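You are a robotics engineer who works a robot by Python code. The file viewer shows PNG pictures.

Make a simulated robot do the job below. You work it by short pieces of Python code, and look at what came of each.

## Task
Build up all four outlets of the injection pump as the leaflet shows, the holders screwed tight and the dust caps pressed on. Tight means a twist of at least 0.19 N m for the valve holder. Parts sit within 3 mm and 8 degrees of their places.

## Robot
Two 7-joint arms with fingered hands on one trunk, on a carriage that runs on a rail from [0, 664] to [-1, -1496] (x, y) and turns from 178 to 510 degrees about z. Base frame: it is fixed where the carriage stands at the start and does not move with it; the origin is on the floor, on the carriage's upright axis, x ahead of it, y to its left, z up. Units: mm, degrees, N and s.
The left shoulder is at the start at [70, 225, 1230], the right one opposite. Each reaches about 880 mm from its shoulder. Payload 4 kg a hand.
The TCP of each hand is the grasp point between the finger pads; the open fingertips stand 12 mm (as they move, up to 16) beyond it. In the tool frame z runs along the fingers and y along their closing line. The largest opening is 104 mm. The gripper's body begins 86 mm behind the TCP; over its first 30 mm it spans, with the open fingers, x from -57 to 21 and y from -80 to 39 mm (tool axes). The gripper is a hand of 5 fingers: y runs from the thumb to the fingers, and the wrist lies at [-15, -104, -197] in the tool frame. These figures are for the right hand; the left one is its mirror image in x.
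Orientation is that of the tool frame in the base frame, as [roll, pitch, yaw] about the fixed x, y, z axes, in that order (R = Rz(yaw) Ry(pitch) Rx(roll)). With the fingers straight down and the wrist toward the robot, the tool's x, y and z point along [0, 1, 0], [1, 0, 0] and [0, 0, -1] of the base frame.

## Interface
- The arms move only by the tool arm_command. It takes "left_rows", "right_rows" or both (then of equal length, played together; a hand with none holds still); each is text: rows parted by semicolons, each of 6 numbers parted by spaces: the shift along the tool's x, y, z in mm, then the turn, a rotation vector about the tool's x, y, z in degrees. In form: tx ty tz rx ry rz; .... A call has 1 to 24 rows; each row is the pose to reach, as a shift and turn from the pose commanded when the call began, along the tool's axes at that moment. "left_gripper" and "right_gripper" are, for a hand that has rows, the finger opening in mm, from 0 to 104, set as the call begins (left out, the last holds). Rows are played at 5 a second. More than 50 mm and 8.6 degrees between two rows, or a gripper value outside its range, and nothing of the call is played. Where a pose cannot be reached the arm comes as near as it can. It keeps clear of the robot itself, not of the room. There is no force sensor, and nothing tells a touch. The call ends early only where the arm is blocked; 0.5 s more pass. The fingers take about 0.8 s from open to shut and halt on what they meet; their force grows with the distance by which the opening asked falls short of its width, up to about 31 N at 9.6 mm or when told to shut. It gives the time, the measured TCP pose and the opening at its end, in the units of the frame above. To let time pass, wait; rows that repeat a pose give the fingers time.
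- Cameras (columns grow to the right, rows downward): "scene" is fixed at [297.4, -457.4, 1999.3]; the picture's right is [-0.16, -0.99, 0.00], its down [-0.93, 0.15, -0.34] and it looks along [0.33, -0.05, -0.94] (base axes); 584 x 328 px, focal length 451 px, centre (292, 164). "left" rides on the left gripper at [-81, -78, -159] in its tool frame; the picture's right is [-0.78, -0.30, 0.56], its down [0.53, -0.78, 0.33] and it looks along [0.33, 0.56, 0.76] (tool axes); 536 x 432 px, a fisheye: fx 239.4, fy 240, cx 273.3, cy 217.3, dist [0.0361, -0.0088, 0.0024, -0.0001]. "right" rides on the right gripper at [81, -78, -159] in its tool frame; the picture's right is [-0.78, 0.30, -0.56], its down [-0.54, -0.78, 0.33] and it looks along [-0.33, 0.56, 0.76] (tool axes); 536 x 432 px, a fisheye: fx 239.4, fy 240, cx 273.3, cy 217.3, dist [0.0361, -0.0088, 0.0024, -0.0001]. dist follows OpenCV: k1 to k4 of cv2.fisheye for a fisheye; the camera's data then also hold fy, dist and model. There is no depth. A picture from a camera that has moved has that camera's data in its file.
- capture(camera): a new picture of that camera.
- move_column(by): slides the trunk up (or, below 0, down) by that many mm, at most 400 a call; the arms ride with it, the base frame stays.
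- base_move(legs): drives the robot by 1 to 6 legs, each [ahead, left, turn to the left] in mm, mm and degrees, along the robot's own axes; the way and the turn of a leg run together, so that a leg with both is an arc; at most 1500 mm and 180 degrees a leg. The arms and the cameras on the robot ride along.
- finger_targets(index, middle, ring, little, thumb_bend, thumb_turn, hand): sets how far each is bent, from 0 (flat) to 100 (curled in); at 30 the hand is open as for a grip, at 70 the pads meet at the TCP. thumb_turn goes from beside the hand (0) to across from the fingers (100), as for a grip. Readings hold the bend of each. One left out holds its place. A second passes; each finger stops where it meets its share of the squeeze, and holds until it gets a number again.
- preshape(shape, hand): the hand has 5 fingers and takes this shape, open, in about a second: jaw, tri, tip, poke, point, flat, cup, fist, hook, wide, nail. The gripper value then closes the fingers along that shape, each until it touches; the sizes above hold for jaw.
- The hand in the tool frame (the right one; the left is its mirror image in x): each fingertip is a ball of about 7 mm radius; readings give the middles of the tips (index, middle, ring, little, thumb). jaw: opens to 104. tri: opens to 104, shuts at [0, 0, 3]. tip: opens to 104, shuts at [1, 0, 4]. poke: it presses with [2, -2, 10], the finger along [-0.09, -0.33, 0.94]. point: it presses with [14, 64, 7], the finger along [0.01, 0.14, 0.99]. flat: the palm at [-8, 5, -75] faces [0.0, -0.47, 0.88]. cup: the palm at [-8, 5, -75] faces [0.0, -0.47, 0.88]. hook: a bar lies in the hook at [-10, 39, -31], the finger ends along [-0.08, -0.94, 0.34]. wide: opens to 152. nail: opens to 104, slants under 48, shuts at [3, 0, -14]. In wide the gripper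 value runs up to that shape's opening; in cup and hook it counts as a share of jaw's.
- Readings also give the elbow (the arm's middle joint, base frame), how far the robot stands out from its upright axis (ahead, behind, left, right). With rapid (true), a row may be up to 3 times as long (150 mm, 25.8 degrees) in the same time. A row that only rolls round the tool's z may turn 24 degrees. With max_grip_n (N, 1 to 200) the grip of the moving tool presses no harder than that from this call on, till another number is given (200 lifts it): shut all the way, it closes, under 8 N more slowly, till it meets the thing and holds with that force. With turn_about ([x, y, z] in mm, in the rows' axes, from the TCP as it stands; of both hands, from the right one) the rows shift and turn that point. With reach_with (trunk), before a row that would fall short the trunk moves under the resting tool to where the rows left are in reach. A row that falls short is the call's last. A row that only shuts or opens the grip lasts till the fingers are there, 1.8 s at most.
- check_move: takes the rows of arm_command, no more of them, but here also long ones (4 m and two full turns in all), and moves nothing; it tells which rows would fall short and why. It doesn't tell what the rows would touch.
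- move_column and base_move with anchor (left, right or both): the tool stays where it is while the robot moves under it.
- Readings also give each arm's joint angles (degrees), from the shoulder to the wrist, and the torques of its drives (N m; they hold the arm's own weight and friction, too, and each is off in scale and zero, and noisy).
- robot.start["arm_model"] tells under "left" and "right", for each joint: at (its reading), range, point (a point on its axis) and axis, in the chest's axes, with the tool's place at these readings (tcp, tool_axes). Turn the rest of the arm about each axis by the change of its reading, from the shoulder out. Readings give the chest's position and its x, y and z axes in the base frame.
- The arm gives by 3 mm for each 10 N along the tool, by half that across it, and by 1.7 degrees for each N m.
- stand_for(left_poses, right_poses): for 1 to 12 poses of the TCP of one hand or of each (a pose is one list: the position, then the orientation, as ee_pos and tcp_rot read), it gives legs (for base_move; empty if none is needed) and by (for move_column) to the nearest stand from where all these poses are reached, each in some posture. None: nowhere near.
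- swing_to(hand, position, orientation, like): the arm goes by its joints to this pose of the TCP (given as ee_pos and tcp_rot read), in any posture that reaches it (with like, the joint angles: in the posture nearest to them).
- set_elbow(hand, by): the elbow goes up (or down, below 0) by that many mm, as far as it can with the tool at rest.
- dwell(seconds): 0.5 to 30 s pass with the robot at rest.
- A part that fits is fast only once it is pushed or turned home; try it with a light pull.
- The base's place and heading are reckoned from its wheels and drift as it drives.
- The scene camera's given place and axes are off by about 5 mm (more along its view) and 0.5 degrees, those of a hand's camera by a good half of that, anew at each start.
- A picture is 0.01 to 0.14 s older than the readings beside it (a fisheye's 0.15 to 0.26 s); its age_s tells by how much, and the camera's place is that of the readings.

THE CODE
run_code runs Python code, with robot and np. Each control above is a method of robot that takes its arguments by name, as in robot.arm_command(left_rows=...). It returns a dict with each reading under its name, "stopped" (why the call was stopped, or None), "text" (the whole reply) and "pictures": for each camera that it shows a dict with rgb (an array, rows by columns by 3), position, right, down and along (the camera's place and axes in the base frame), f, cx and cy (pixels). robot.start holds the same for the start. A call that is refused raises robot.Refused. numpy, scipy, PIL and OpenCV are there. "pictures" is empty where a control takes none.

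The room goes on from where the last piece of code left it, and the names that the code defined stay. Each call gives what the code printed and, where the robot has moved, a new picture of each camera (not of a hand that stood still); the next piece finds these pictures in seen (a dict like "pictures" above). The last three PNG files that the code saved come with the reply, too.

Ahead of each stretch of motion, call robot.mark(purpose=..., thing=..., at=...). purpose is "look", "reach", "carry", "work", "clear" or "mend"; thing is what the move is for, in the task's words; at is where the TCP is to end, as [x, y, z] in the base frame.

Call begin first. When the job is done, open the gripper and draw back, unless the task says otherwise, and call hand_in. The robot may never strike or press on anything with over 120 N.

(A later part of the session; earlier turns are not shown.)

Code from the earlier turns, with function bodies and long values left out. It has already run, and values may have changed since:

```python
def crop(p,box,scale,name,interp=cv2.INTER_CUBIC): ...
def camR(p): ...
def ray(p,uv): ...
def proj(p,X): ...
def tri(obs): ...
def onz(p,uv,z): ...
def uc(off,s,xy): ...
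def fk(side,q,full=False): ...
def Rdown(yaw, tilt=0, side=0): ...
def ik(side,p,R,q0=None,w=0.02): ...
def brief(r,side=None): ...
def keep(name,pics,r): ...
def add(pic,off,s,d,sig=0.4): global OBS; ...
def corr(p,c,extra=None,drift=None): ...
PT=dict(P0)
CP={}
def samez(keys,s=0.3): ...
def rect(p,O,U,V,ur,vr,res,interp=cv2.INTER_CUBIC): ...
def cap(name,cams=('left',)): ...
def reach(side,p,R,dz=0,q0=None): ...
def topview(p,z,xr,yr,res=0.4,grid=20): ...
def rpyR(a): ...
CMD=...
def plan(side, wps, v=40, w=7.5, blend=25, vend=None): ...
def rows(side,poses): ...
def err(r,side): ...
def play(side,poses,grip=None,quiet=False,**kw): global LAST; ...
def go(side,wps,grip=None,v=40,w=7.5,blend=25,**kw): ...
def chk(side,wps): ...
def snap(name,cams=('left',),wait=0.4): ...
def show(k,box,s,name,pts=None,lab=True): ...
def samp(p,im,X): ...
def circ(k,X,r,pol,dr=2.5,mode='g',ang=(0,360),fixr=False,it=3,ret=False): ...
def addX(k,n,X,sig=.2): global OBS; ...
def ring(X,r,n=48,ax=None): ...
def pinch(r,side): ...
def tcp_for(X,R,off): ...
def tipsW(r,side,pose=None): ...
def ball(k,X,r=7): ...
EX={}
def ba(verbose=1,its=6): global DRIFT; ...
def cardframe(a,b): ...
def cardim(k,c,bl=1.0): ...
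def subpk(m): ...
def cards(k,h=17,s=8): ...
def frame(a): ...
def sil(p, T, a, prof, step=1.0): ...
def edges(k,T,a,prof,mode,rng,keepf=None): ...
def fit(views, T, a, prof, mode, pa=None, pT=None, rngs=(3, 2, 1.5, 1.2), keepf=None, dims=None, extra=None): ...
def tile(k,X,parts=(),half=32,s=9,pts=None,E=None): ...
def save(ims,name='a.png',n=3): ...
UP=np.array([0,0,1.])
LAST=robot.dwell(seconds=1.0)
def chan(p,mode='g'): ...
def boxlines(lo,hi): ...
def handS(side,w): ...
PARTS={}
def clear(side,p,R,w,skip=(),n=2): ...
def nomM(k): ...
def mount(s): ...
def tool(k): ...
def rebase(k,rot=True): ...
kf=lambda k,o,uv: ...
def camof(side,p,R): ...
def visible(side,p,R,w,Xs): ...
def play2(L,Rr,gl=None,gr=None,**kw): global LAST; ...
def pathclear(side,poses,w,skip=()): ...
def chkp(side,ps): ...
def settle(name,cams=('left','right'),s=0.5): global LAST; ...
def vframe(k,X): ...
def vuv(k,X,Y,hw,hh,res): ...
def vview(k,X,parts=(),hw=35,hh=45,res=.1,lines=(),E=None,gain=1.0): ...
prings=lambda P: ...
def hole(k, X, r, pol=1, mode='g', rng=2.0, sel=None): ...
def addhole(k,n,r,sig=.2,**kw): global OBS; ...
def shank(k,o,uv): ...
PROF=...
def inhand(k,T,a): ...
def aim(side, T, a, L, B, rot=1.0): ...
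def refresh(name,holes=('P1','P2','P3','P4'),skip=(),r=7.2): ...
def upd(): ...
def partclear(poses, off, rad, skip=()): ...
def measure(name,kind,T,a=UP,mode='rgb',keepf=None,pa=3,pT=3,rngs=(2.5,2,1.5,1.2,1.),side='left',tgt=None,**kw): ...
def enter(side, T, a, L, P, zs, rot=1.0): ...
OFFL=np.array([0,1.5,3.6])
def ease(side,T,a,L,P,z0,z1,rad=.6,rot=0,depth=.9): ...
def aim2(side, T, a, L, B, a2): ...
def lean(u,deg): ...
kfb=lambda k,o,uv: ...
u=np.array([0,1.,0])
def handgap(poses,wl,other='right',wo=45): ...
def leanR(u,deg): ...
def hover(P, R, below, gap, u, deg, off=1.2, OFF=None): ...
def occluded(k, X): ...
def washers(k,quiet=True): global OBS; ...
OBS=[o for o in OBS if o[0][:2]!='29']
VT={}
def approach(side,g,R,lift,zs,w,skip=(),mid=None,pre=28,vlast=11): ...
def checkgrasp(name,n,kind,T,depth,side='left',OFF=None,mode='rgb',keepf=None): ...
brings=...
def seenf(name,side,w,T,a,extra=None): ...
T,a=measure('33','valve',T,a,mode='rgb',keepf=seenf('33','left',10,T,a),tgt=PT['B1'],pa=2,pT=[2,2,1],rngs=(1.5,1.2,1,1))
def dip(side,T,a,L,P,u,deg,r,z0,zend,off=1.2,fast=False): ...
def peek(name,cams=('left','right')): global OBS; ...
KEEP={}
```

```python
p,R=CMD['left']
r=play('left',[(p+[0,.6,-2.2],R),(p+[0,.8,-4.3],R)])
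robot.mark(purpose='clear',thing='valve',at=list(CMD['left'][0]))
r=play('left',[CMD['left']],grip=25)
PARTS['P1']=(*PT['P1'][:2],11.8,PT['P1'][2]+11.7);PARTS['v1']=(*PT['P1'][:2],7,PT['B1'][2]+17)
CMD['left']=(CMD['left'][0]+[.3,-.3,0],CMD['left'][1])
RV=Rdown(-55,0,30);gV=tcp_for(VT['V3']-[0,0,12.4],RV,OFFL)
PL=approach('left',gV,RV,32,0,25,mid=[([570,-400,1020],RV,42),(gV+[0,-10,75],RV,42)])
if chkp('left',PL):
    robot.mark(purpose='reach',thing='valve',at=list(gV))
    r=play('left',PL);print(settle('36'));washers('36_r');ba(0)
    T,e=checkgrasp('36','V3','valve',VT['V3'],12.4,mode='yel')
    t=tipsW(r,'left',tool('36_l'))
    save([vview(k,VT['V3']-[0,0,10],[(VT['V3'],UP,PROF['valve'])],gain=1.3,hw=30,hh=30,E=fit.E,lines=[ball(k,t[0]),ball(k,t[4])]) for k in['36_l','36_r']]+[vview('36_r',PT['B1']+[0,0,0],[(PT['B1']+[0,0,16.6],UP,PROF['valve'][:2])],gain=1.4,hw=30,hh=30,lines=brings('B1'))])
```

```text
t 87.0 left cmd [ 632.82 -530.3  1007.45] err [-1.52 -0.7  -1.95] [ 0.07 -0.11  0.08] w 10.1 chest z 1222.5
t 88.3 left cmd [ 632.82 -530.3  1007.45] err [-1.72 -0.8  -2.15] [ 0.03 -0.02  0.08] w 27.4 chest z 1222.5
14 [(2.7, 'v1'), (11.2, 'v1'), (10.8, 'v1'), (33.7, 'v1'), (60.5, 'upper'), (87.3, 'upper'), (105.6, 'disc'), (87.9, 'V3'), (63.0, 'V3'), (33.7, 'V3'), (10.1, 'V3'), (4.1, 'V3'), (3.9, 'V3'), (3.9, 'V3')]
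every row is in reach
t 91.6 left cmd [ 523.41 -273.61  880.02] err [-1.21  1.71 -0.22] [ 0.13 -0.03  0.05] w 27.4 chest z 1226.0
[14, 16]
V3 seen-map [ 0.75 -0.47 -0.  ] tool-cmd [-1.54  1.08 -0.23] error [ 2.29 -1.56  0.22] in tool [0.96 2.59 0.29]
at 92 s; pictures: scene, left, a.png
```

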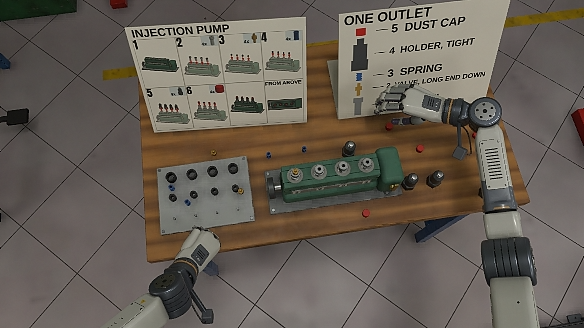

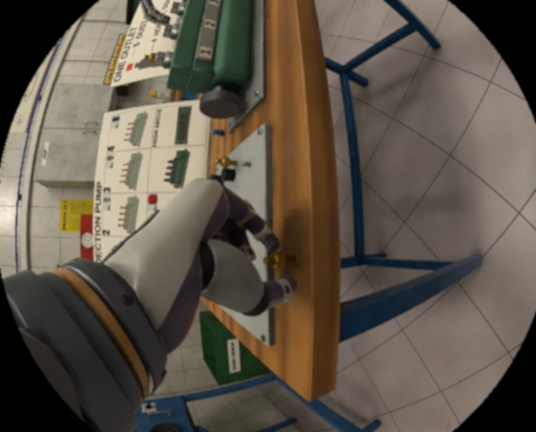

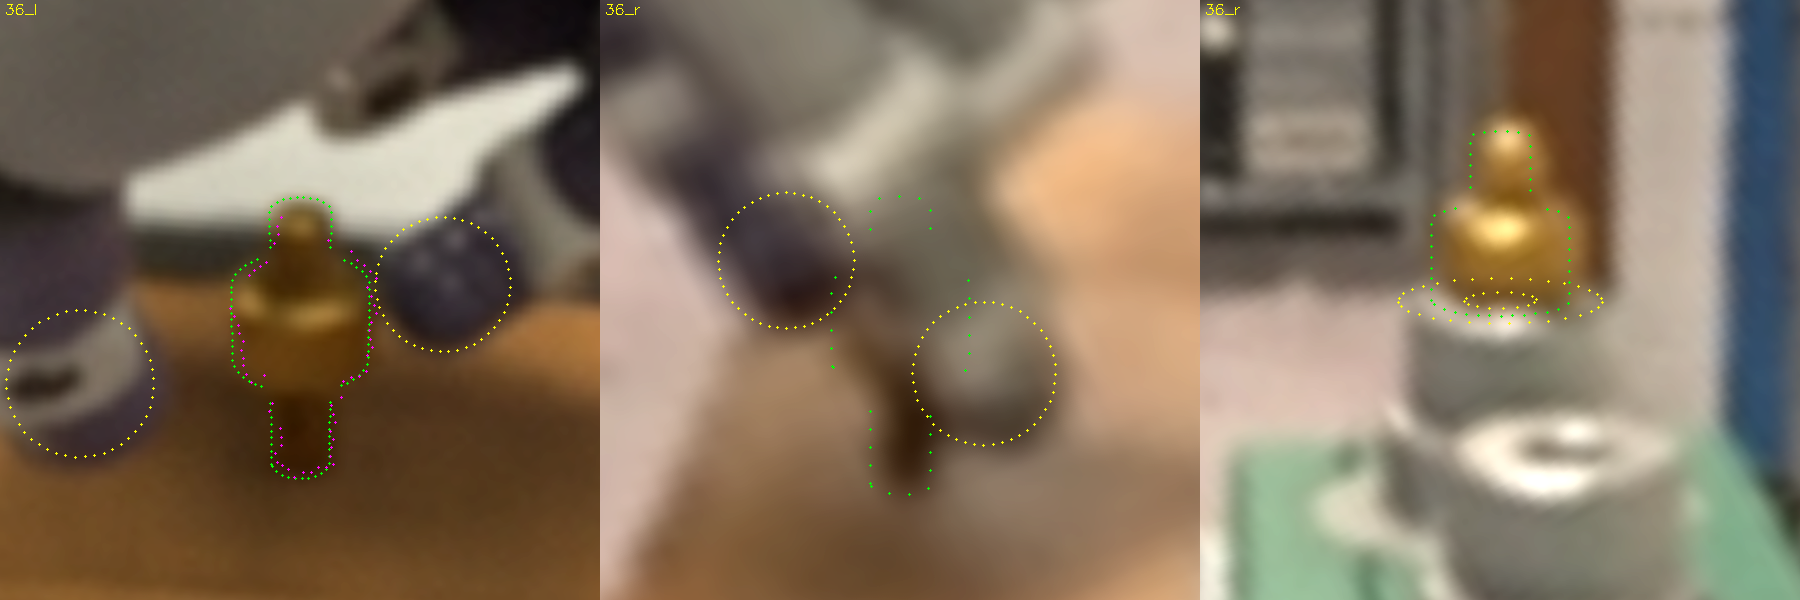

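```python
OFFV=np.array([-.3,.2,3.4])
rebase('36_l');gV=tcp_for(T-[0,0,12.4],RV,OFFV)
r=play('left',[(gV,RV)]);r=play('left',[(gV,RV)]*2,grip=0,max_grip_n=7.5);print(r['left_fingertips'])
snap('37');im0=vview('37_l',VT['V3']-[0,0,10],[],gain=1.5,hw=20,hh=24,res=.07)
del PARTS['V3']
INV=np.array([-.8,-.5,2.6])
hov,RI=hover(PT['B2'],Rdown(-62,0,30),17.3,5,u,9,off=.7,OFF=INV)
PL=plan('left',[(gV+[0,0,22],RV,14),(gV+[15,-60,150],RV,42),(hov+[-25,30,30],RI,42),(hov+[0,0,9],RI,22),(hov,RI,6)],blend=25)
print(len(PL),pathclear('left',PL,14),partclear(PL,17.5,4))
tips=np.array(r['left_fingertips']);ok=tips[0,1]-tips[4,1]>21
robot.mark(purpose='carry',thing='valve',at=list(hov-[0,0,16]))
if ok and chkp('left',PL):
    r=play('left',PL);print(r['left_fingertips']);print(settle('38'),washers('38_l'),washers('38_r'));ba(0)
    p,R=tool('38_l');a=lean(u,9);T=p+R@INV+12.2*a
    T,a=measure('38','valve',T,a,mode='yel',keepf=seenf('38','left',10,T,a),tgt=PT['B2'],pa=4,pT=[3,3,2],rngs=(3,2,1.5))
    T,a=measure('38','valve',T,a,mode='rgb',keepf=seenf('38','left',10,T,a),tgt=PT['B2'],pa=3,pT=[2,2,2],rngs=(1.5,1.2,1,1))
    save([vview(k,PT['B2']+[0,0,10],[(T,a,PROF['valve'])],hw=20,hh=24,res=.07,lines=brings('B2'),gain=1.5,E=fit.E) for k in['38_l','38_r']]+[im0])
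```

```text
rebase 36_l [-1.54  1.08 -0.23] [ 0.2  -0.07  0.07]
t 92.8 left cmd [ 525.2  -274.93  879.99] err [ 0.8  -1.27 -0.79] [ 0.13 -0.03  0.05] w 27.4 chest z 1226.0
t 94.5 left cmd [ 525.2  -274.93  879.99] err [ 0.7  -0.97 -0.79] [ 0.13 -0.03  0.05] w 10.7 chest z 1226.0
[[-1.7, 12.9, 3.8], [8.6, -3.0, -53.8], [24.9, -6.1, -61.2], [36.4, -8.7, -66.7], [-0.3, -11.3, 4.0]]
16 (12.8, 'P2', 7, 15) [(29.5, 'tray'), (29.2, 'tray'), (35.8, 'tray'), (61.3, 'sp2'), (97.4, 'sp1'), (107.8, 'V2'), (88.6, 'disc'), (78.7, 'upper'), (48.2, 'upper'), (35.1, 'P1'), (18.9, 'v1'), (27.0, 'v1'), (18.9, 'P2'), (12.2, 'P2'), (7.0, 'P2'), (4.1, 'P2')]
every row is in reach
t 98.0 left cmd [ 630.03 -585.61 1021.73] err [-0.03 -0.59  1.37] [ 0.19 -0.14 -0.06] w 10.6 chest z 1222.4
[[-1.7, 12.9, 3.8], [9.4, -2.2, -58.2], [24.9, -4.1, -65.3], [37.2, -4.8, -70.3], [-0.3, -11.3, 4.0]]
[15, 15] 0 1
tilt [3.48 5.66] end-target [ 0.42 -2.18  7.45] sd [0.66 0.51 0.24 1.18 1.51 0.51 0.31 0.1 ] dr [-0.05  0.45 -0.29] inhand [ 6.12  2.84 -8.9 ] [ 0.52  0.08 -0.85] tool-cmd [ 0.45 -0.52  0.96]
tilt [2.57 4.75] end-target [ 0.62 -2.14  6.8 ] sd [0.52 0.47 0.23 1.1  1.23 0.47 0.26 0.09] dr [-0.06  0.13  0.3 ] inhand [ 5.47  3.02 -8.55] [ 0.51  0.08 -0.86] tool-cmd [ 0.45 -0.52  0.96]
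at 99 s; pictures: scene, left, a.png
```

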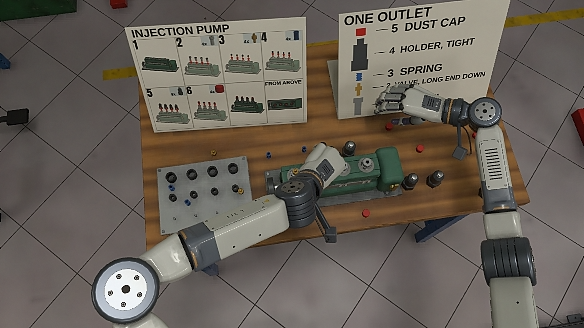

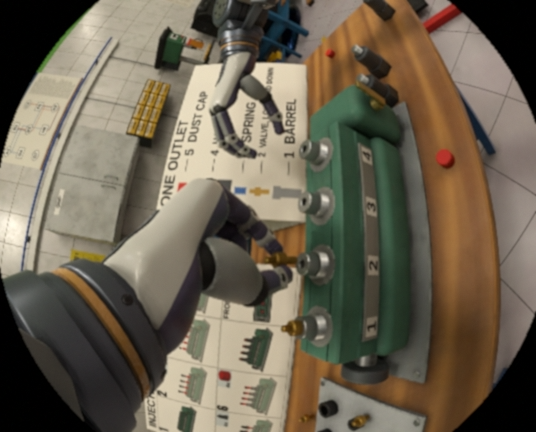

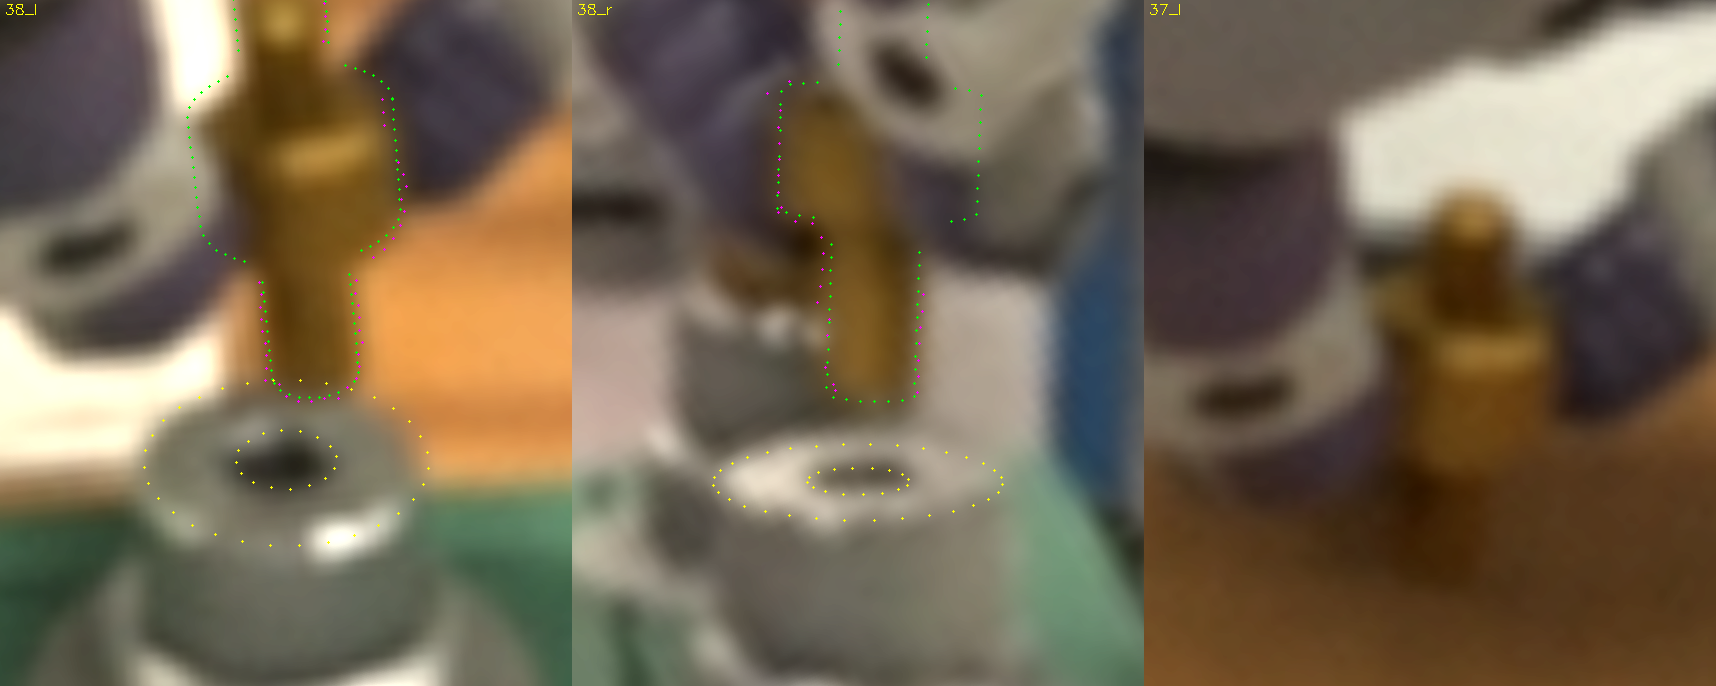

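```python
def target(name,X,r,pol=1,mode='g',man=None):
    A_=[];b=[]
    for c in 'lr':
        k=name+'_'+c;d,U,V=vframe(k,X)
        if man is not None:off=man[c]
        else:
            h=hole(k,X,r,pol,mode,1.5)
            if h is None:off=0;print(k,'no bore')
            else:o,dd=ray(CP[k],h[0]);Y=o+dd*((X-o)@d)/(dd@d);off=(Y-X)@U
        A_.append(U[:2]);b.append(off)
    s=np.linalg.solve(A_,b);print('target shift',s,'lateral',np.array(b));return X+np.array([*s,0])
B_=target('38',PT['B2']-[0,0,.5],3.5)+[0,0,.5]
r=play('left',[aim2('left',T,a,29.5,B_-.6*u+[0,0,z],lean(u,10)) for z in (6,4,2.6)])
print(settle('39'),washers('39_l'),washers('39_r'));ba(0)
a=lean(u,10);T=B_-.6*u+[0,0,2.6]+29.5*a
T,a=measure('39','valve',T,a,mode='rgb',keepf=seenf('39','left',10,T,a),tgt=PT['B2'],pa=2,pT=[2,2,1],rngs=(1.5,1.2,1,1))
B_=target('39',PT['B2']-[0,0,.5],3.5)+[0,0,.5]
save([vview(k,PT['B2']+[0,0,8],[(T,a,PROF['valve'])],hw=16,hh=20,res=.06,lines=brings('B2'),gain=1.5,E=fit.E) for k in['39_l','39_r']])
```

```text
target shift [0.28 0.52] lateral [-0.54  0.23]
t 99.6 left cmd [ 628.87 -581.93 1017.04] err [ 1.33 -1.67  0.36] [0.07 0.16 0.32] w 10.6 chest z 1222.4
[16, 15] 3 1
tilt [-1.84  8.61] end-target [0.43 0.09 2.05] sd [0.46 0.38 0.2  0.91 1.12 0.38 0.22 0.09] dr [-0.45 -0.    0.22] inhand [ 4.38  2.79 -9.49] [ 0.47  0.09 -0.88] tool-cmd [ 0.9  -0.59  0.25]
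target shift [0.37 0.49] lateral [-0.53  0.31]
at 100 s; pictures: scene, left, a.png
```

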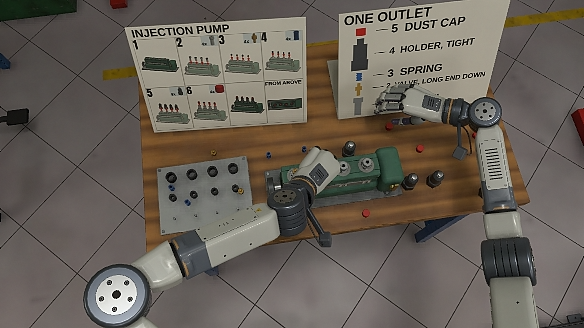

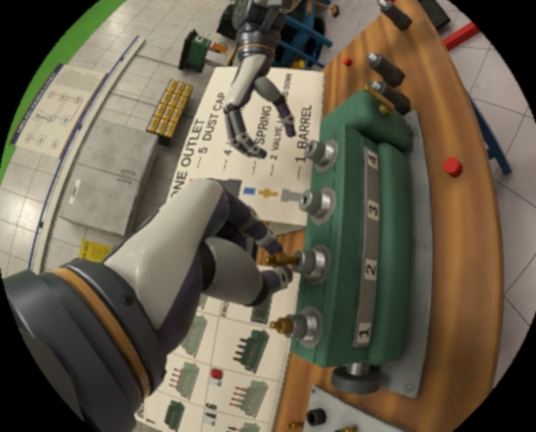

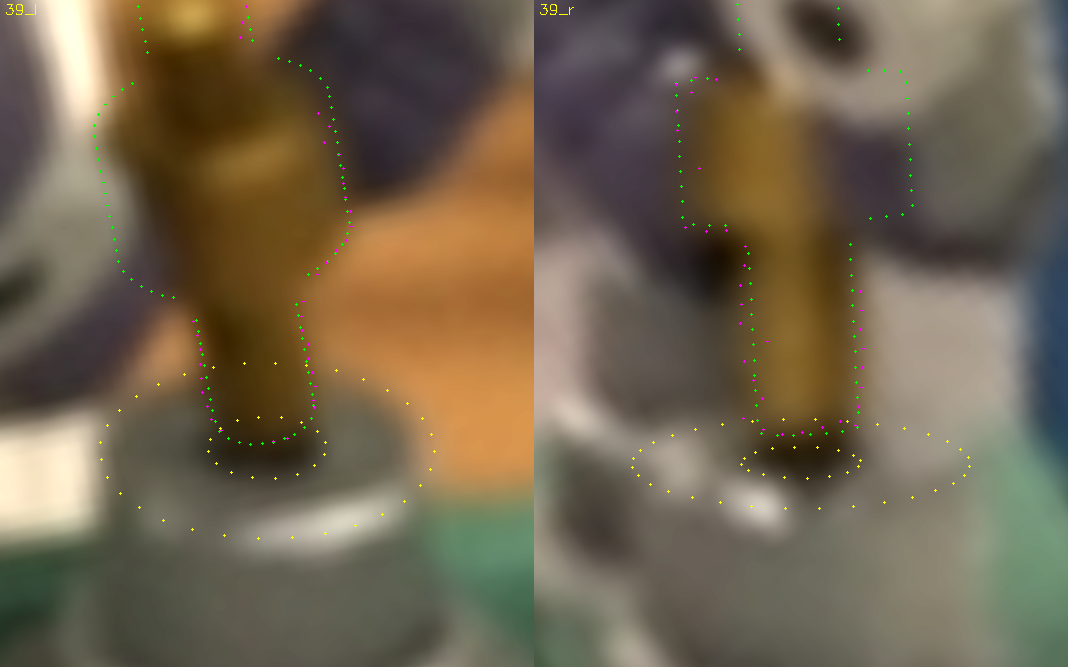

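```python
def dip(side,T,a,L,P,u,deg,r,z0,zend,off=1.2):
    h=r*np.sin(np.radians(deg))
    st=([(-off,z0,deg)] if z0 else [])+[(-off,h+.2,deg),(-off,-.2,deg),(-off*.4,-h*.7-.3,deg),(.2,-h-1,deg*.8),(.3,-h-2,deg*.5),(.1,-h-3.4,deg*.15),(0,zend,0),(0,zend,0)]
    return play(side,[aim2(side,T,a,L,P+u*o+[0,0,z],lean(u,d)) for o,z,d in st])
a_=a.copy();a_[0]*=.5;a_/=np.linalg.norm(a_);T=T-29.5*a+29.5*a_;a=a_
r=dip('left',T,a,29.5,B_,u,9,3.05,None,-6,off=.5)
peek('40')
save([vview(k,PT['B2']+[0,0,8],[(B_+[0,0,23.5],UP,PROF['valve'])],hw=24,hh=24,res=.1,lines=brings('B2'),gain=1.5) for k in['40_l','40_r']])
```

```text
t 102.1 left cmd [ 629.1  -584.31 1009.61] err [0.5  0.71 0.89] [ 0.03 -0.02  0.15] w 10.2 chest z 1226.8
left tool-cmd [ 0.98 -0.32  0.12]
right tool-cmd [-0.18  0.49  1.59]
at 102 s; pictures: scene, left, a.png
```

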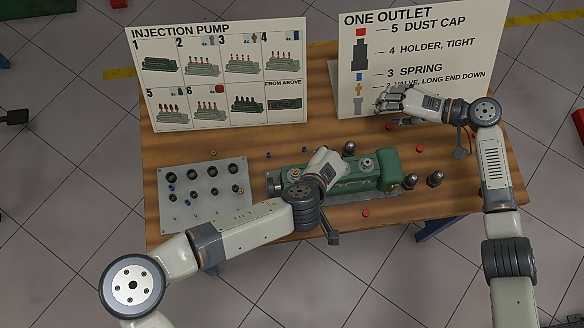

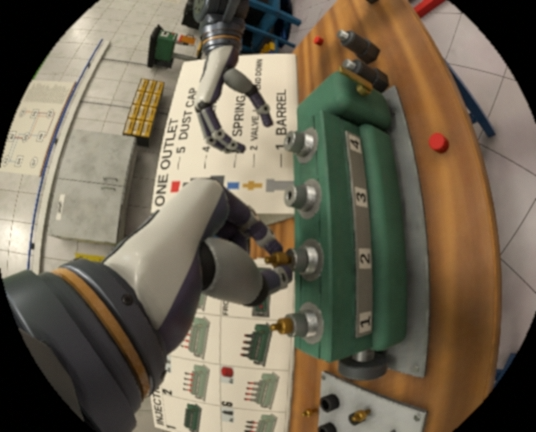

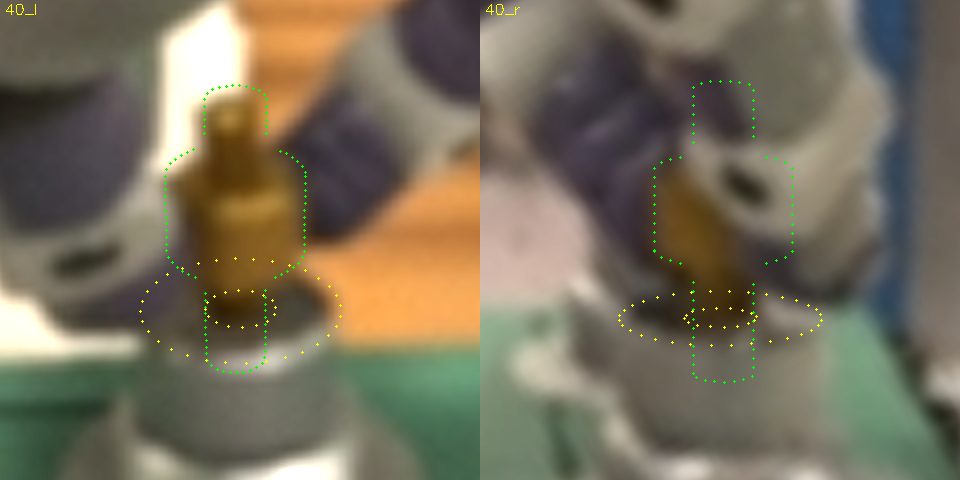

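```python
def valve_release(i):
    p,R=CMD['left']
    play('left',[(p+[0,0,-2],R),(p+[0,0,-3.6],R)],quiet=True)
    robot.mark(purpose='clear',thing='valve',at=list(CMD['left'][0]))
    play('left',[CMD['left']],grip=23)
    PARTS['v%d'%i]=(*PT['P%d'%i][:2],7,PT['B%d'%i][2]+18)
valve_release(2)
OFFV=np.array([-.4,.8,3.4])
CMD['left']=(CMD['left'][0]+[.3,-.2,0],CMD['left'][1])
RV=Rdown(-46,0,30);gV=tcp_for(VT['V2']-[0,0,12.2],RV,OFFV)
PL=approach('left',gV,RV,40,0,24,mid=[([630,-470,1050],RV,42),(gV+[0,-6,85],RV,42)])
if chkp('left',PL):
    robot.mark(purpose='reach',thing='valve',at=list(gV))
    r=play('left',PL);print(settle('41'));washers('41_r');ba(0)
    T,e=checkgrasp('41','V2','valve',VT['V2'],12.2,mode='yel',OFF=OFFV)
    t=tipsW(r,'left',tool('41_l'))
    save([vview(k,VT['V2']-[0,0,10],[(VT['V2'],UP,PROF['valve'])],gain=1.3,hw=30,hh=30,E=fit.E,lines=[ball(k,t[0]),ball(k,t[4])]) for k in['41_l']]+[vview('41_r',PT['B2']+[0,0,5],[(PT['B2']+[0,0,17.9],UP,PROF['valve'][:2])],gain=1.4,hw=30,hh=30,lines=brings('B2'))])
```

```text
t 103.9 left cmd [ 629.1  -584.31 1006.01] err [ 0.4  -2.09  0.49] [ 0.08 -0.11  0.25] w 23.2 chest z 1226.8
13 [(2.4, 'v2'), (8.7, 'v2'), (20.1, 'v2'), (23.1, 'v1'), (28.9, 'v1'), (47.3, 'v1'), (55.5, 'v1'), (60.3, 'disc'), (35.5, 'V2'), (10.7, 'V2'), (4.5, 'V2'), (4.1, 'V2'), (4.1, 'V2')]
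every row is in reach
t 107.0 left cmd [ 636.76 -391.07  890.84] err [-0.86 -0.93 -0.84] [-0.12 -0.12  0.1 ] w 22.9 chest z 1226.2
[16, 15]
V2 seen-map [0.83 0.25 0.  ] tool-cmd [-0.57 -0.37 -0.67] error [1.4  0.63 0.67] in tool [1.58 0.52 0.14]
at 108 s; pictures: scene, left, a.png
```

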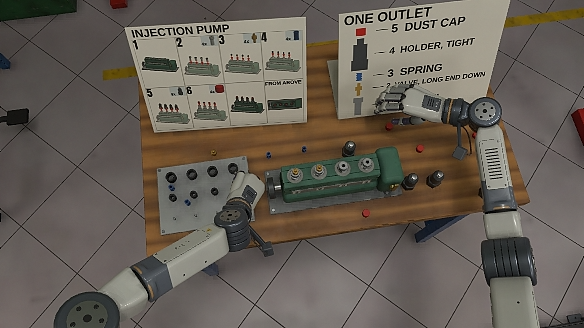

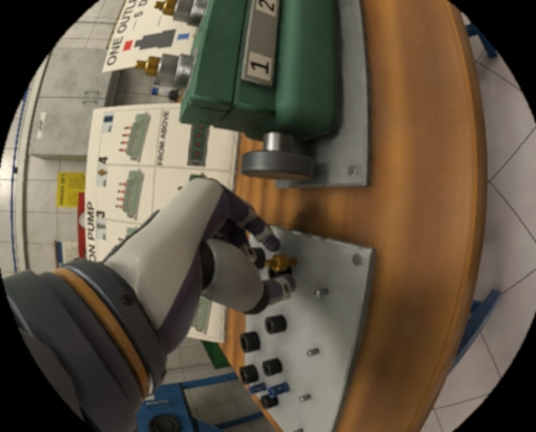

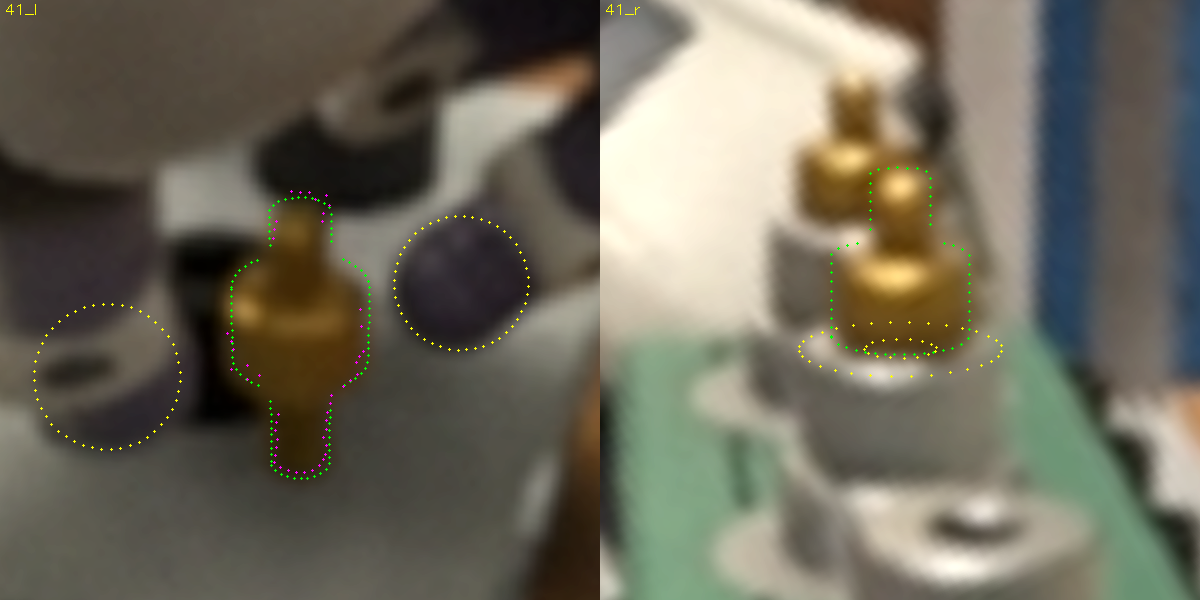

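```python
def valve_carry(n,i,gV,RV,name,via):
    global T,a,B_,r
    Bn='B%d'%i
    r=play('left',[(gV,RV)]*2,grip=0,max_grip_n=7.5);print(r['left_fingertips'])
    tips=np.array(r['left_fingertips']);del PARTS[n]
    if not 21<tips[0,1]-tips[4,1]<29:print('no grasp');return
    hov,RI=hover(PT[Bn],Rdown(-62,0,30),17.3,4.5,u,10,off=.7,OFF=np.array([-.9,.7,2.2]))
    PL=plan('left',via+[(hov+[-15,22,32],RI,42),(hov+[0,0,9],RI,22),(hov,RI,6)],blend=25)
    print(len(PL),pathclear('left',PL,14),partclear(PL,17.5,4))
    robot.mark(purpose='carry',thing='valve',at=list(hov-[0,0,16]))
    if min(x[0] for x in partclear(PL,17.5,4)[3:-2])>10 and chkp('left',PL):
        r=play('left',PL);print(r['left_fingertips']);print(settle(name),washers(name+'_l'),washers(name+'_r'));ba(0)
        p,R=tool(name+'_l');a=lean(u,10);T=p+R@np.array([-.9,.7,2.2])+12.2*a
        T,a=measure(name,'valve',T,a,mode='yel',keepf=seenf(name,'left',10,T,a),tgt=PT[Bn],pa=4,pT=[3,3,2],rngs=(3,2,1.5))
        T,a=measure(name,'valve',T,a,mode='rgb',keepf=seenf(name,'left',10,T,a),tgt=PT[Bn],pa=3,pT=[2,2,2],rngs=(1.5,1.2,1,1))
        B_=target(name,PT[Bn]-[0,0,.5],3.5)+[0,0,.5]
        save([vview(k,PT[Bn]+[0,0,11],[(T,a,PROF['valve'])],hw=18,hh=24,res=.07,lines=brings(Bn),gain=1.5,E=fit.E) for k in[name+'_l',name+'_r']])
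rebase('41_l');gV=CMD['left'][0]+[.9,.5,.5]
valve_carry('V2',3,gV,RV,'42',[(gV+[-1.5,-1.5,24],RV,12),(gV+[-25,-10,155],RV,42)])
```

```text
rebase 41_l [-0.57 -0.37 -0.67] [-0.17 -0.07  0.07]
t 108.4 left cmd [ 637.09 -390.94  890.68] err [-0.99 -1.06 -0.48] [-0.12 -0.12  0.1 ] w 8.1 chest z 1226.2
[[-1.1, 13.1, 4.0], [8.3, -4.1, -46.8], [25.3, -7.8, -56.6], [35.8, -8.1, -62.0], [1.0, -12.4, 2.9]]
15 (7.0, 'ss3', 7, 0) [(3.9, 'ss3'), (5.0, 'ss3'), (17.7, 'ss3'), (58.1, 'ss3'), (59.1, 'disc'), (82.7, 'upper'), (53.2, 'upper'), (29.3, 'v1'), (15.4, 'v1'), (15.8, 'v2'), (20.0, 'v2'), (22.2, 'P3'), (11.7, 'P3'), (6.2, 'P3'), (3.2, 'P3')]
every row is in reach
t 111.8 left cmd [ 629.71 -642.   1020.72] err [ 0.09  0.2  -0.62] [ 0.15  0.16 -0.01] w 9.7 chest z 1223.5
[[-1.3, 12.5, 3.8], [8.2, -3.9, -53.4], [24.7, -5.8, -61.4], [35.7, -6.6, -66.6], [1.0, -12.4, 2.9]]
[16, 15] 2 0
tilt [0.24 6.66] end-target [0.56 0.37 5.12] sd [0.59 0.49 0.21 1.15 1.38 0.5  0.3  0.09] dr [ 0.97 -0.26 -0.11] inhand [ 5.21  1.37 -8.97] [ 0.48  0.05 -0.88] tool-cmd [0.61 0.04 0.22]
tilt [0.44 5.85] end-target [0.84 0.55 4.25] sd [0.55 0.47 0.2  1.14 1.26 0.45 0.28 0.1 ] dr [-0.39  0.07  0.24] inhand [ 5.03  1.64 -8.09] [ 0.48  0.06 -0.88] tool-cmd [0.61 0.04 0.22]
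target shift [0.37 0.45] lateral [-0.48  0.31]
at 112 s; pictures: scene, left, a.png
```

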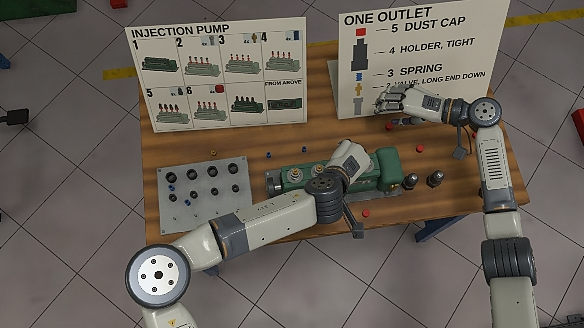

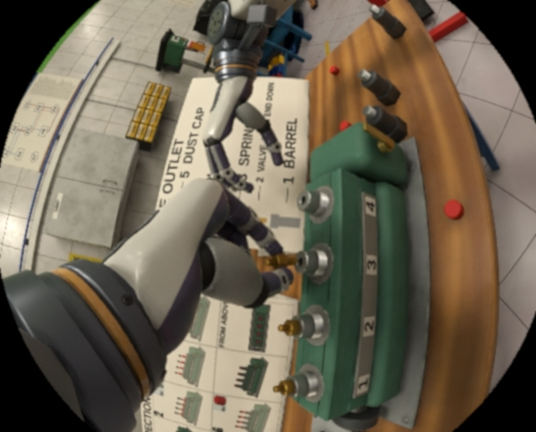

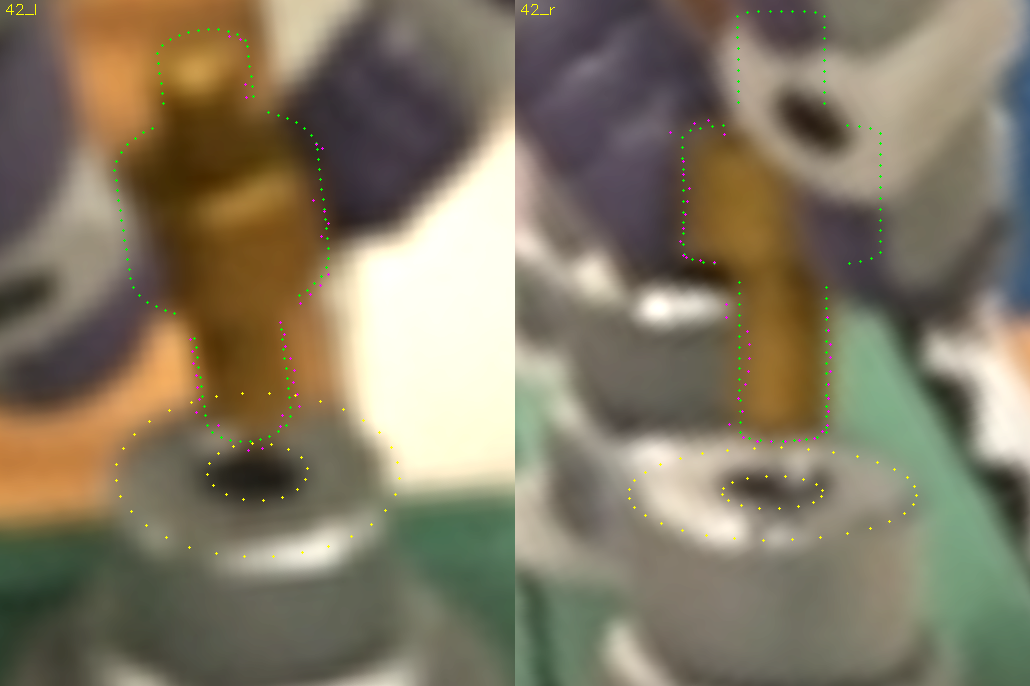

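```python
r=dip('left',T,a,29.5,B_,u,8,3.05,2.4,-6,off=.4)
peek('43')
save([vview(k,PT['B3']+[0,0,8],[(B_+[0,0,23.5],UP,PROF['valve'])],hw=24,hh=24,res=.1,lines=brings('B3'),gain=1.5) for k in['43_l','43_r']])
```

```text
t 114.5 left cmd [ 629.09 -644.11 1010.62] err [0.11 1.11 0.48] [-0.02 -0.16  0.04] w 9.8 chest z 1227.8
left tool-cmd [0.51 0.47 0.65]
right tool-cmd [-0.53  0.42  1.26]
at 114 s; pictures: scene, left, a.png
```

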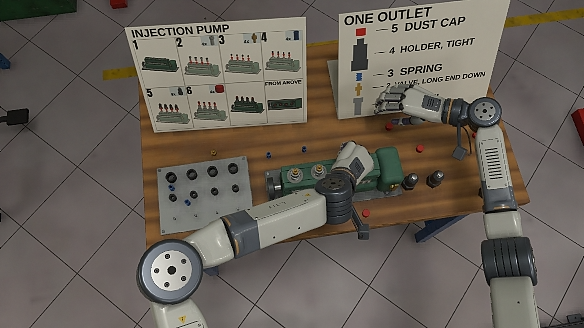

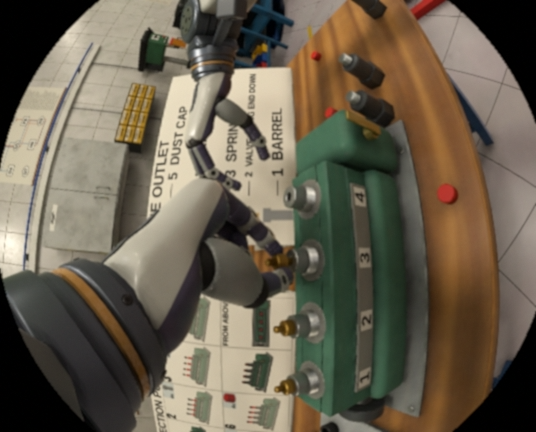

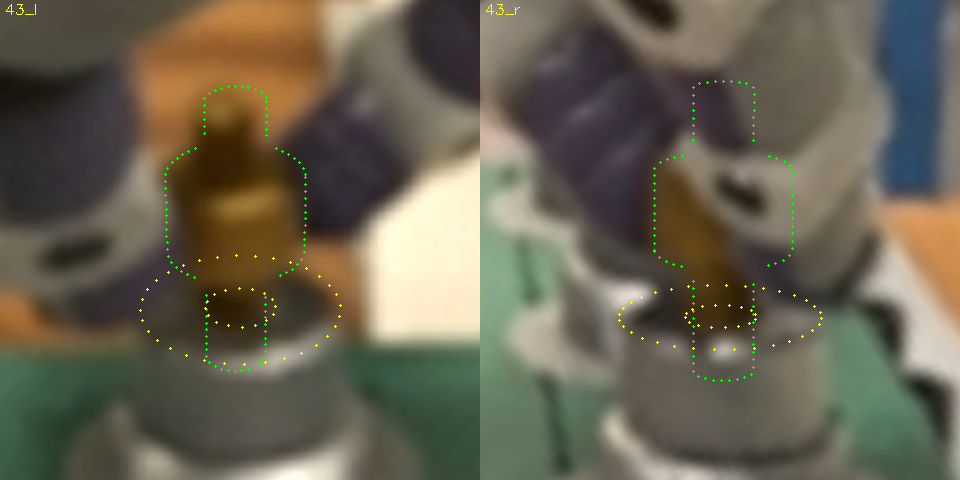

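```python
valve_release(3)
RV=Rdown(-70,0,30);gV=tcp_for(VT['V1']-[0,0,12.2],RV,OFFV)
PL=approach('left',gV,RV,42,0,24,mid=[([700,-480,1052],Rdown(-66,0,30),42),(gV+[0,-8,90],RV,42)])
def valve_look(name,n,i):
    global T,e
    print(settle(name));washers(name+'_r');ba(0)
    T,e=checkgrasp(name,n,'valve',VT[n],12.2,mode='yel',OFF=OFFV)
    t=tipsW(LAST,'left',tool(name+'_l'));Bn='B%d'%i
    save([vview(k,VT[n]-[0,0,10],[(VT[n],UP,PROF['valve'])],gain=1.3,hw=30,hh=30,E=fit.E,lines=[ball(k,t[0]),ball(k,t[4])]) for k in[name+'_l',name+'_r']]+[vview(name+'_r',PT[Bn]+[0,0,5],[(PT[Bn]+[0,0,17.9],UP,PROF['valve'][:2])],gain=1.4,hw=30,hh=30,lines=brings(Bn))])
if chkp('left',PL):
    robot.mark(purpose='reach',thing='valve',at=list(gV))
    r=play('left',PL);valve_look('44','V1',3)
```

```text
t 116.5 left cmd [ 629.09 -644.11 1007.02] err [-0.19 -0.79  0.38] [ 0.01 -0.02 -0.01] w 21.6 chest z 1227.8
16 [(3.6, 'v3'), (10.4, 'v3'), (22.7, 'v3'), (24.4, 'v2'), (33.7, 'v1'), (48.5, 'v1'), (73.1, 'v1'), (82.6, 'upper'), (94.4, 'upper'), (98.7, 'V1'), (72.8, 'V1'), (38.4, 'V1'), (11.0, 'V1'), (4.5, 'V1'), (4.1, 'V1'), (4.1, 'V1')]
every row is in reach
t 120.2 left cmd [ 756.99 -331.12  880.24] err [ 1.31 -1.68  1.16] [ 0.03 -0.09  0.  ] w 21.4 chest z 1231.6
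[20, 15]
V1 seen-map [ 0.22  0.02 -0.  ] tool-cmd [1.33 0.05 1.37] error [-1.12 -0.04 -1.37] in tool [-1.61 -0.35  0.65]
at 121 s; pictures: scene, left, a.png
```

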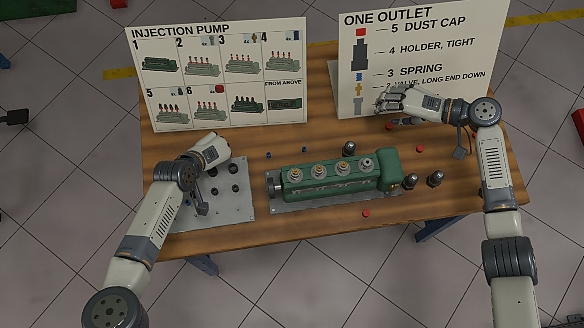

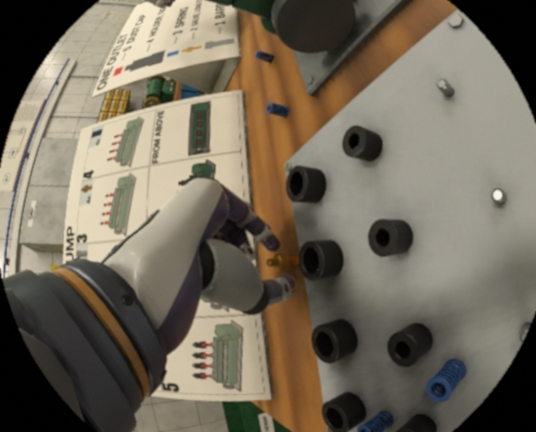

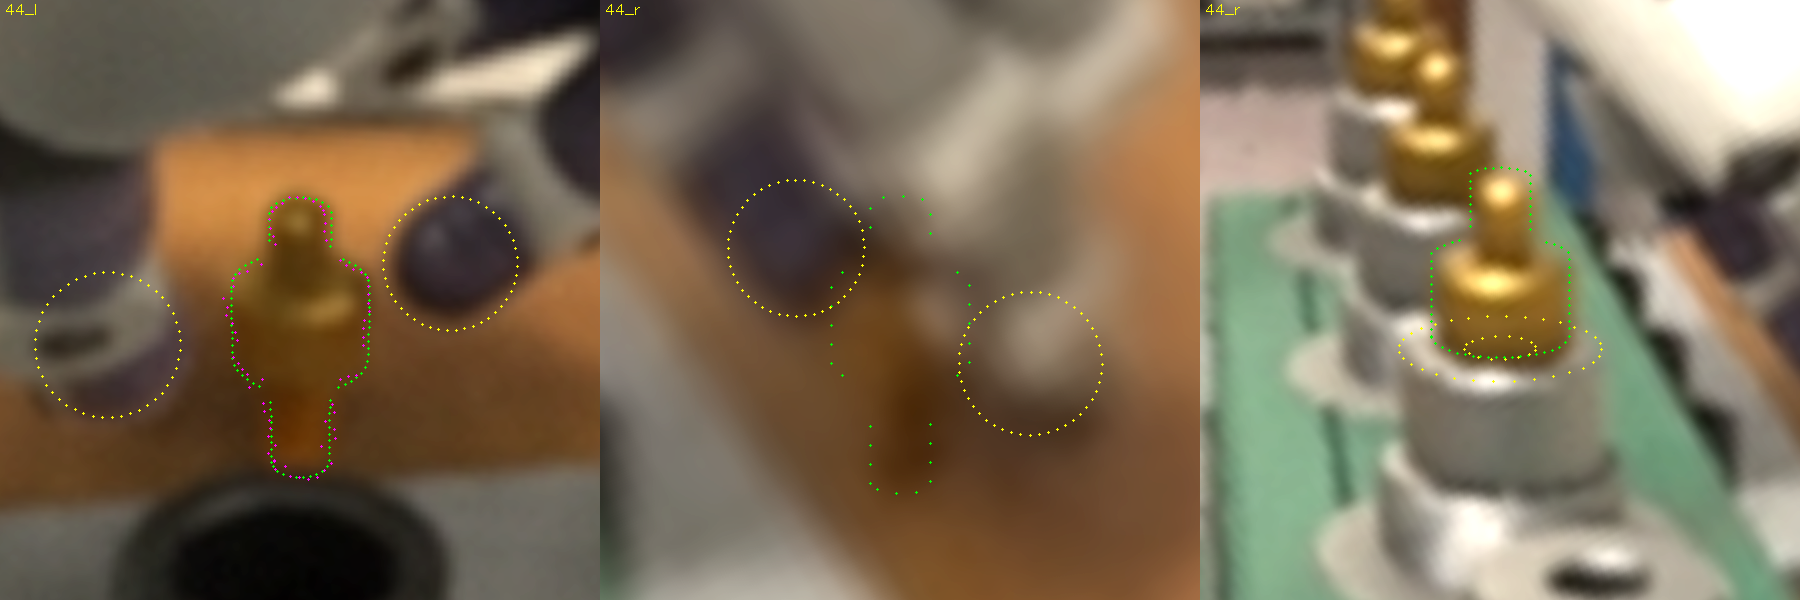

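```python
rebase('44_l');gV=CMD['left'][0]+e
_vc=valve_carry
r=play('left',[(gV,RV)]*2,grip=0,max_grip_n=7.5);print(r['left_fingertips'])
def carry_over(kind,i,via,name,OFF,below,top,base,yaw=-62,s=30,gap=4.5,deg=10,off=.7,w=14,pre=(-15,22,32)):
    global r
    hov,RI=hover(base,Rdown(yaw,0,s),below,gap,u,deg,off=off,OFF=OFF)
    PL=plan('left',via+[(hov+pre,RI,42),(hov+[0,0,9],RI,22),(hov,RI,6)],blend=25)
    pc=partclear(PL,below,6);print(len(PL),pathclear('left',PL,w),pc,handgap(PL,w))
    robot.mark(purpose='carry',thing=kind,at=list(hov-[0,0,14]))
    if min(x[0] for x in pc[3:-2])>10 and pathclear('left',PL[3:],w)[0]>6 and chkp('left',PL):
        r=play('left',PL);print(r['left_fingertips']);print(settle(name),washers(name+'_l'),washers(name+'_r'));ba(0)
        p,R=tool(name+'_l');a=lean(u,deg);return p+R@OFF+top*a,a
tips=np.array(r['left_fingertips']);del PARTS['V1']
if 21<tips[0,1]-tips[4,1]<29:
    T,a=carry_over('valve',4,[(gV+[0,0,24],RV,12),(gV+[-15,-50,165],RV,42)],'45',np.array([-.9,.7,2.2]),17.3,12.2,PT['B4'],pre=(18,30,38))
    name='45';Bn='B4'
    T,a=measure(name,'valve',T,a,mode='yel',keepf=seenf(name,'left',10,T,a),tgt=PT[Bn],pa=4,pT=[3,3,2],rngs=(3,2,1.5))
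    T,a=measure(name,'valve',T,a,mode='rgb',keepf=seenf(name,'left',10,T,a),tgt=PT[Bn],pa=3,pT=[2,2,2],rngs=(1.5,1.2,1,1))
    B_=target(name,PT[Bn]-[0,0,.5],3.5)+[0,0,.5]
    save([vview(k,PT[Bn]+[0,0,11],[(T,a,PROF['valve'])],hw=18,hh=24,res=.07,lines=brings(Bn),gain=1.5,E=fit.E) for k in[name+'_l',name+'_r']])
```

```text
rebase 44_l [1.33 0.05 1.37] [ 0.16 -0.1   0.06]
t 121.6 left cmd [ 757.2  -331.11  880.24] err [ 0.   -0.99  0.16] [ 0.2  -0.03  0.  ] w 10.3 chest z 1231.6
[[-0.5, 11.6, 4.3], [8.4, -3.9, -47.1], [25.1, -7.3, -56.0], [35.3, -7.7, -62.9], [-0.5, -15.2, 2.7]]
18 (11.6, 'tray', 7, 0) [(12.9, 'tray'), (12.8, 'tray'), (24.1, 'tray'), (47.6, 'sb2'), (86.4, 'sb1'), (113.6, 'disc'), (97.8, 'lower'), (69.8, 'upper'), (56.5, 'upper'), (47.5, 'P1'), (37.1, 'P2'), (32.4, 'v2'), (22.4, 'v3'), (22.8, 'v3'), (20.8, 'P4'), (12.1, 'P4'), (6.6, 'P4'), (3.6, 'P4')] 99.8
every row is in reach
t 125.7 left cmd [ 629.76 -699.95 1020.68] err [-1.86 -0.45 -0.18] [ 0.05 -0.03 -0.19] w 8.4 chest z 1228.1
[[-0.5, 11.6, 4.3], [8.7, -1.6, -58.6], [24.5, -3.4, -65.9], [37.1, -6.3, -71.2], [0.2, -12.6, 2.9]]
[12, 16] 2 0
tilt [0.49 7.42] end-target [-2.01  0.89  4.73] sd [0.56 0.5  0.18 1.16 1.26 0.58 0.29 0.08] dr [-0.75 -0.44 -0.21] inhand [ 4.98  0.28 -9.25] [ 0.49  0.04 -0.87] tool-cmd [-1.    0.13 -0.2 ]
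tilt [-0.24  8.46] end-target [-1.9   0.83  4.31] sd [0.38 0.39 0.16 0.97 0.9  0.39 0.2  0.07] dr [-0.28 -0.05  0.22] inhand [ 4.8  -0.33 -8.88] [ 0.49  0.02 -0.87] tool-cmd [-1.    0.13 -0.2 ]
target shift [ 0.14 -0.15] lateral [0.13 0.16]
at 126 s; pictures: scene, left, a.png
```

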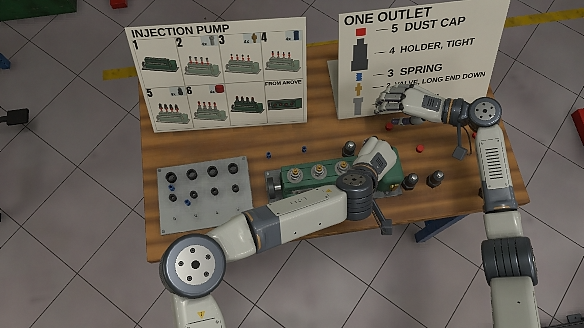

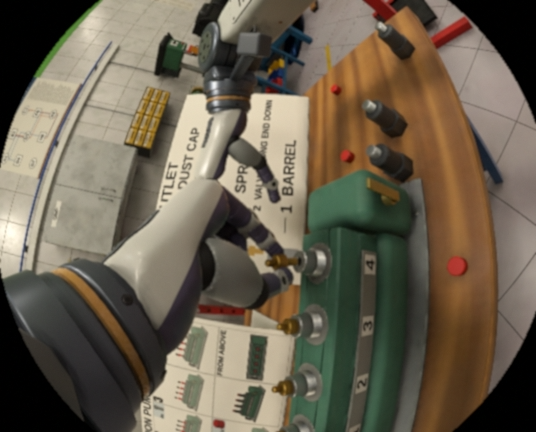

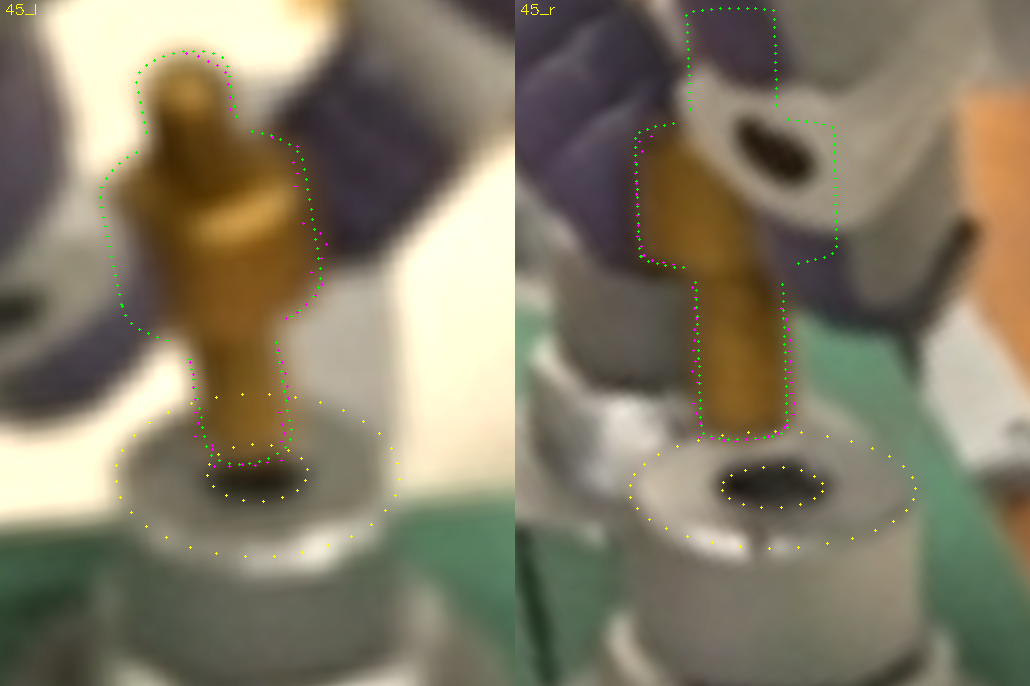

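```python
r=play('left',[aim2('left',T,a,29.5,B_-.5*u+[.2,0,z],lean(u,9)) for z in (3.8,2.4)])
name='46';print(settle(name),washers(name+'_l'),washers(name+'_r'));ba(0)
a=lean(u,9);T=B_-.5*u+[0,0,2.4]+29.5*a
T,a=measure(name,'valve',T,a,mode='rgb',keepf=seenf(name,'left',10,T,a),tgt=PT[Bn],pa=1.5,pT=[2,2,1],rngs=(1.5,1.2,1,1))
B_=target(name,PT[Bn]-[0,0,.5],3.5)+[0,0,.5]
ims=[vview(k,PT[Bn]+[0,0,8],[(T,a,PROF['valve'])],hw=16,hh=20,res=.08,lines=brings(Bn),gain=1.5,E=fit.E) for k in[name+'_l',name+'_r']]
if np.linalg.norm((T-29.5*a-B_+.5*u)[:2])<.8:
    r=dip('left',T,a,29.5,B_,u,9,3.05,None,-6,off=.5);peek('47')
    ims+=[vview(k,PT['B4']+[0,0,8],[(B_+[0,0,23.5],UP,PROF['valve'])],hw=20,hh=24,res=.1,lines=brings('B4'),gain=1.5) for k in['47_l','47_r']]
save(ims,n=4)
```

```text
t 126.8 left cmd [ 632.08 -701.25 1018.74] err [-0.78 -1.25 -0.74] [ 0.04 -0.12 -0.22] w 8.4 chest z 1228.1
[13, 16] 2 0
tilt [-0.32  9.62] end-target [ 0.54 -1.46  2.36] sd [0.37 0.34 0.16 0.83 0.84 0.38 0.19 0.08] dr [-0.02 -0.01  0.2 ] inhand [ 5.03 -0.44 -8.84] [ 0.49  0.01 -0.87] tool-cmd [-1.09 -0.57 -0.34]
target shift [ 0.25 -0.11] lateral [0.08 0.26]
at 127 s; pictures: scene, a.png
```

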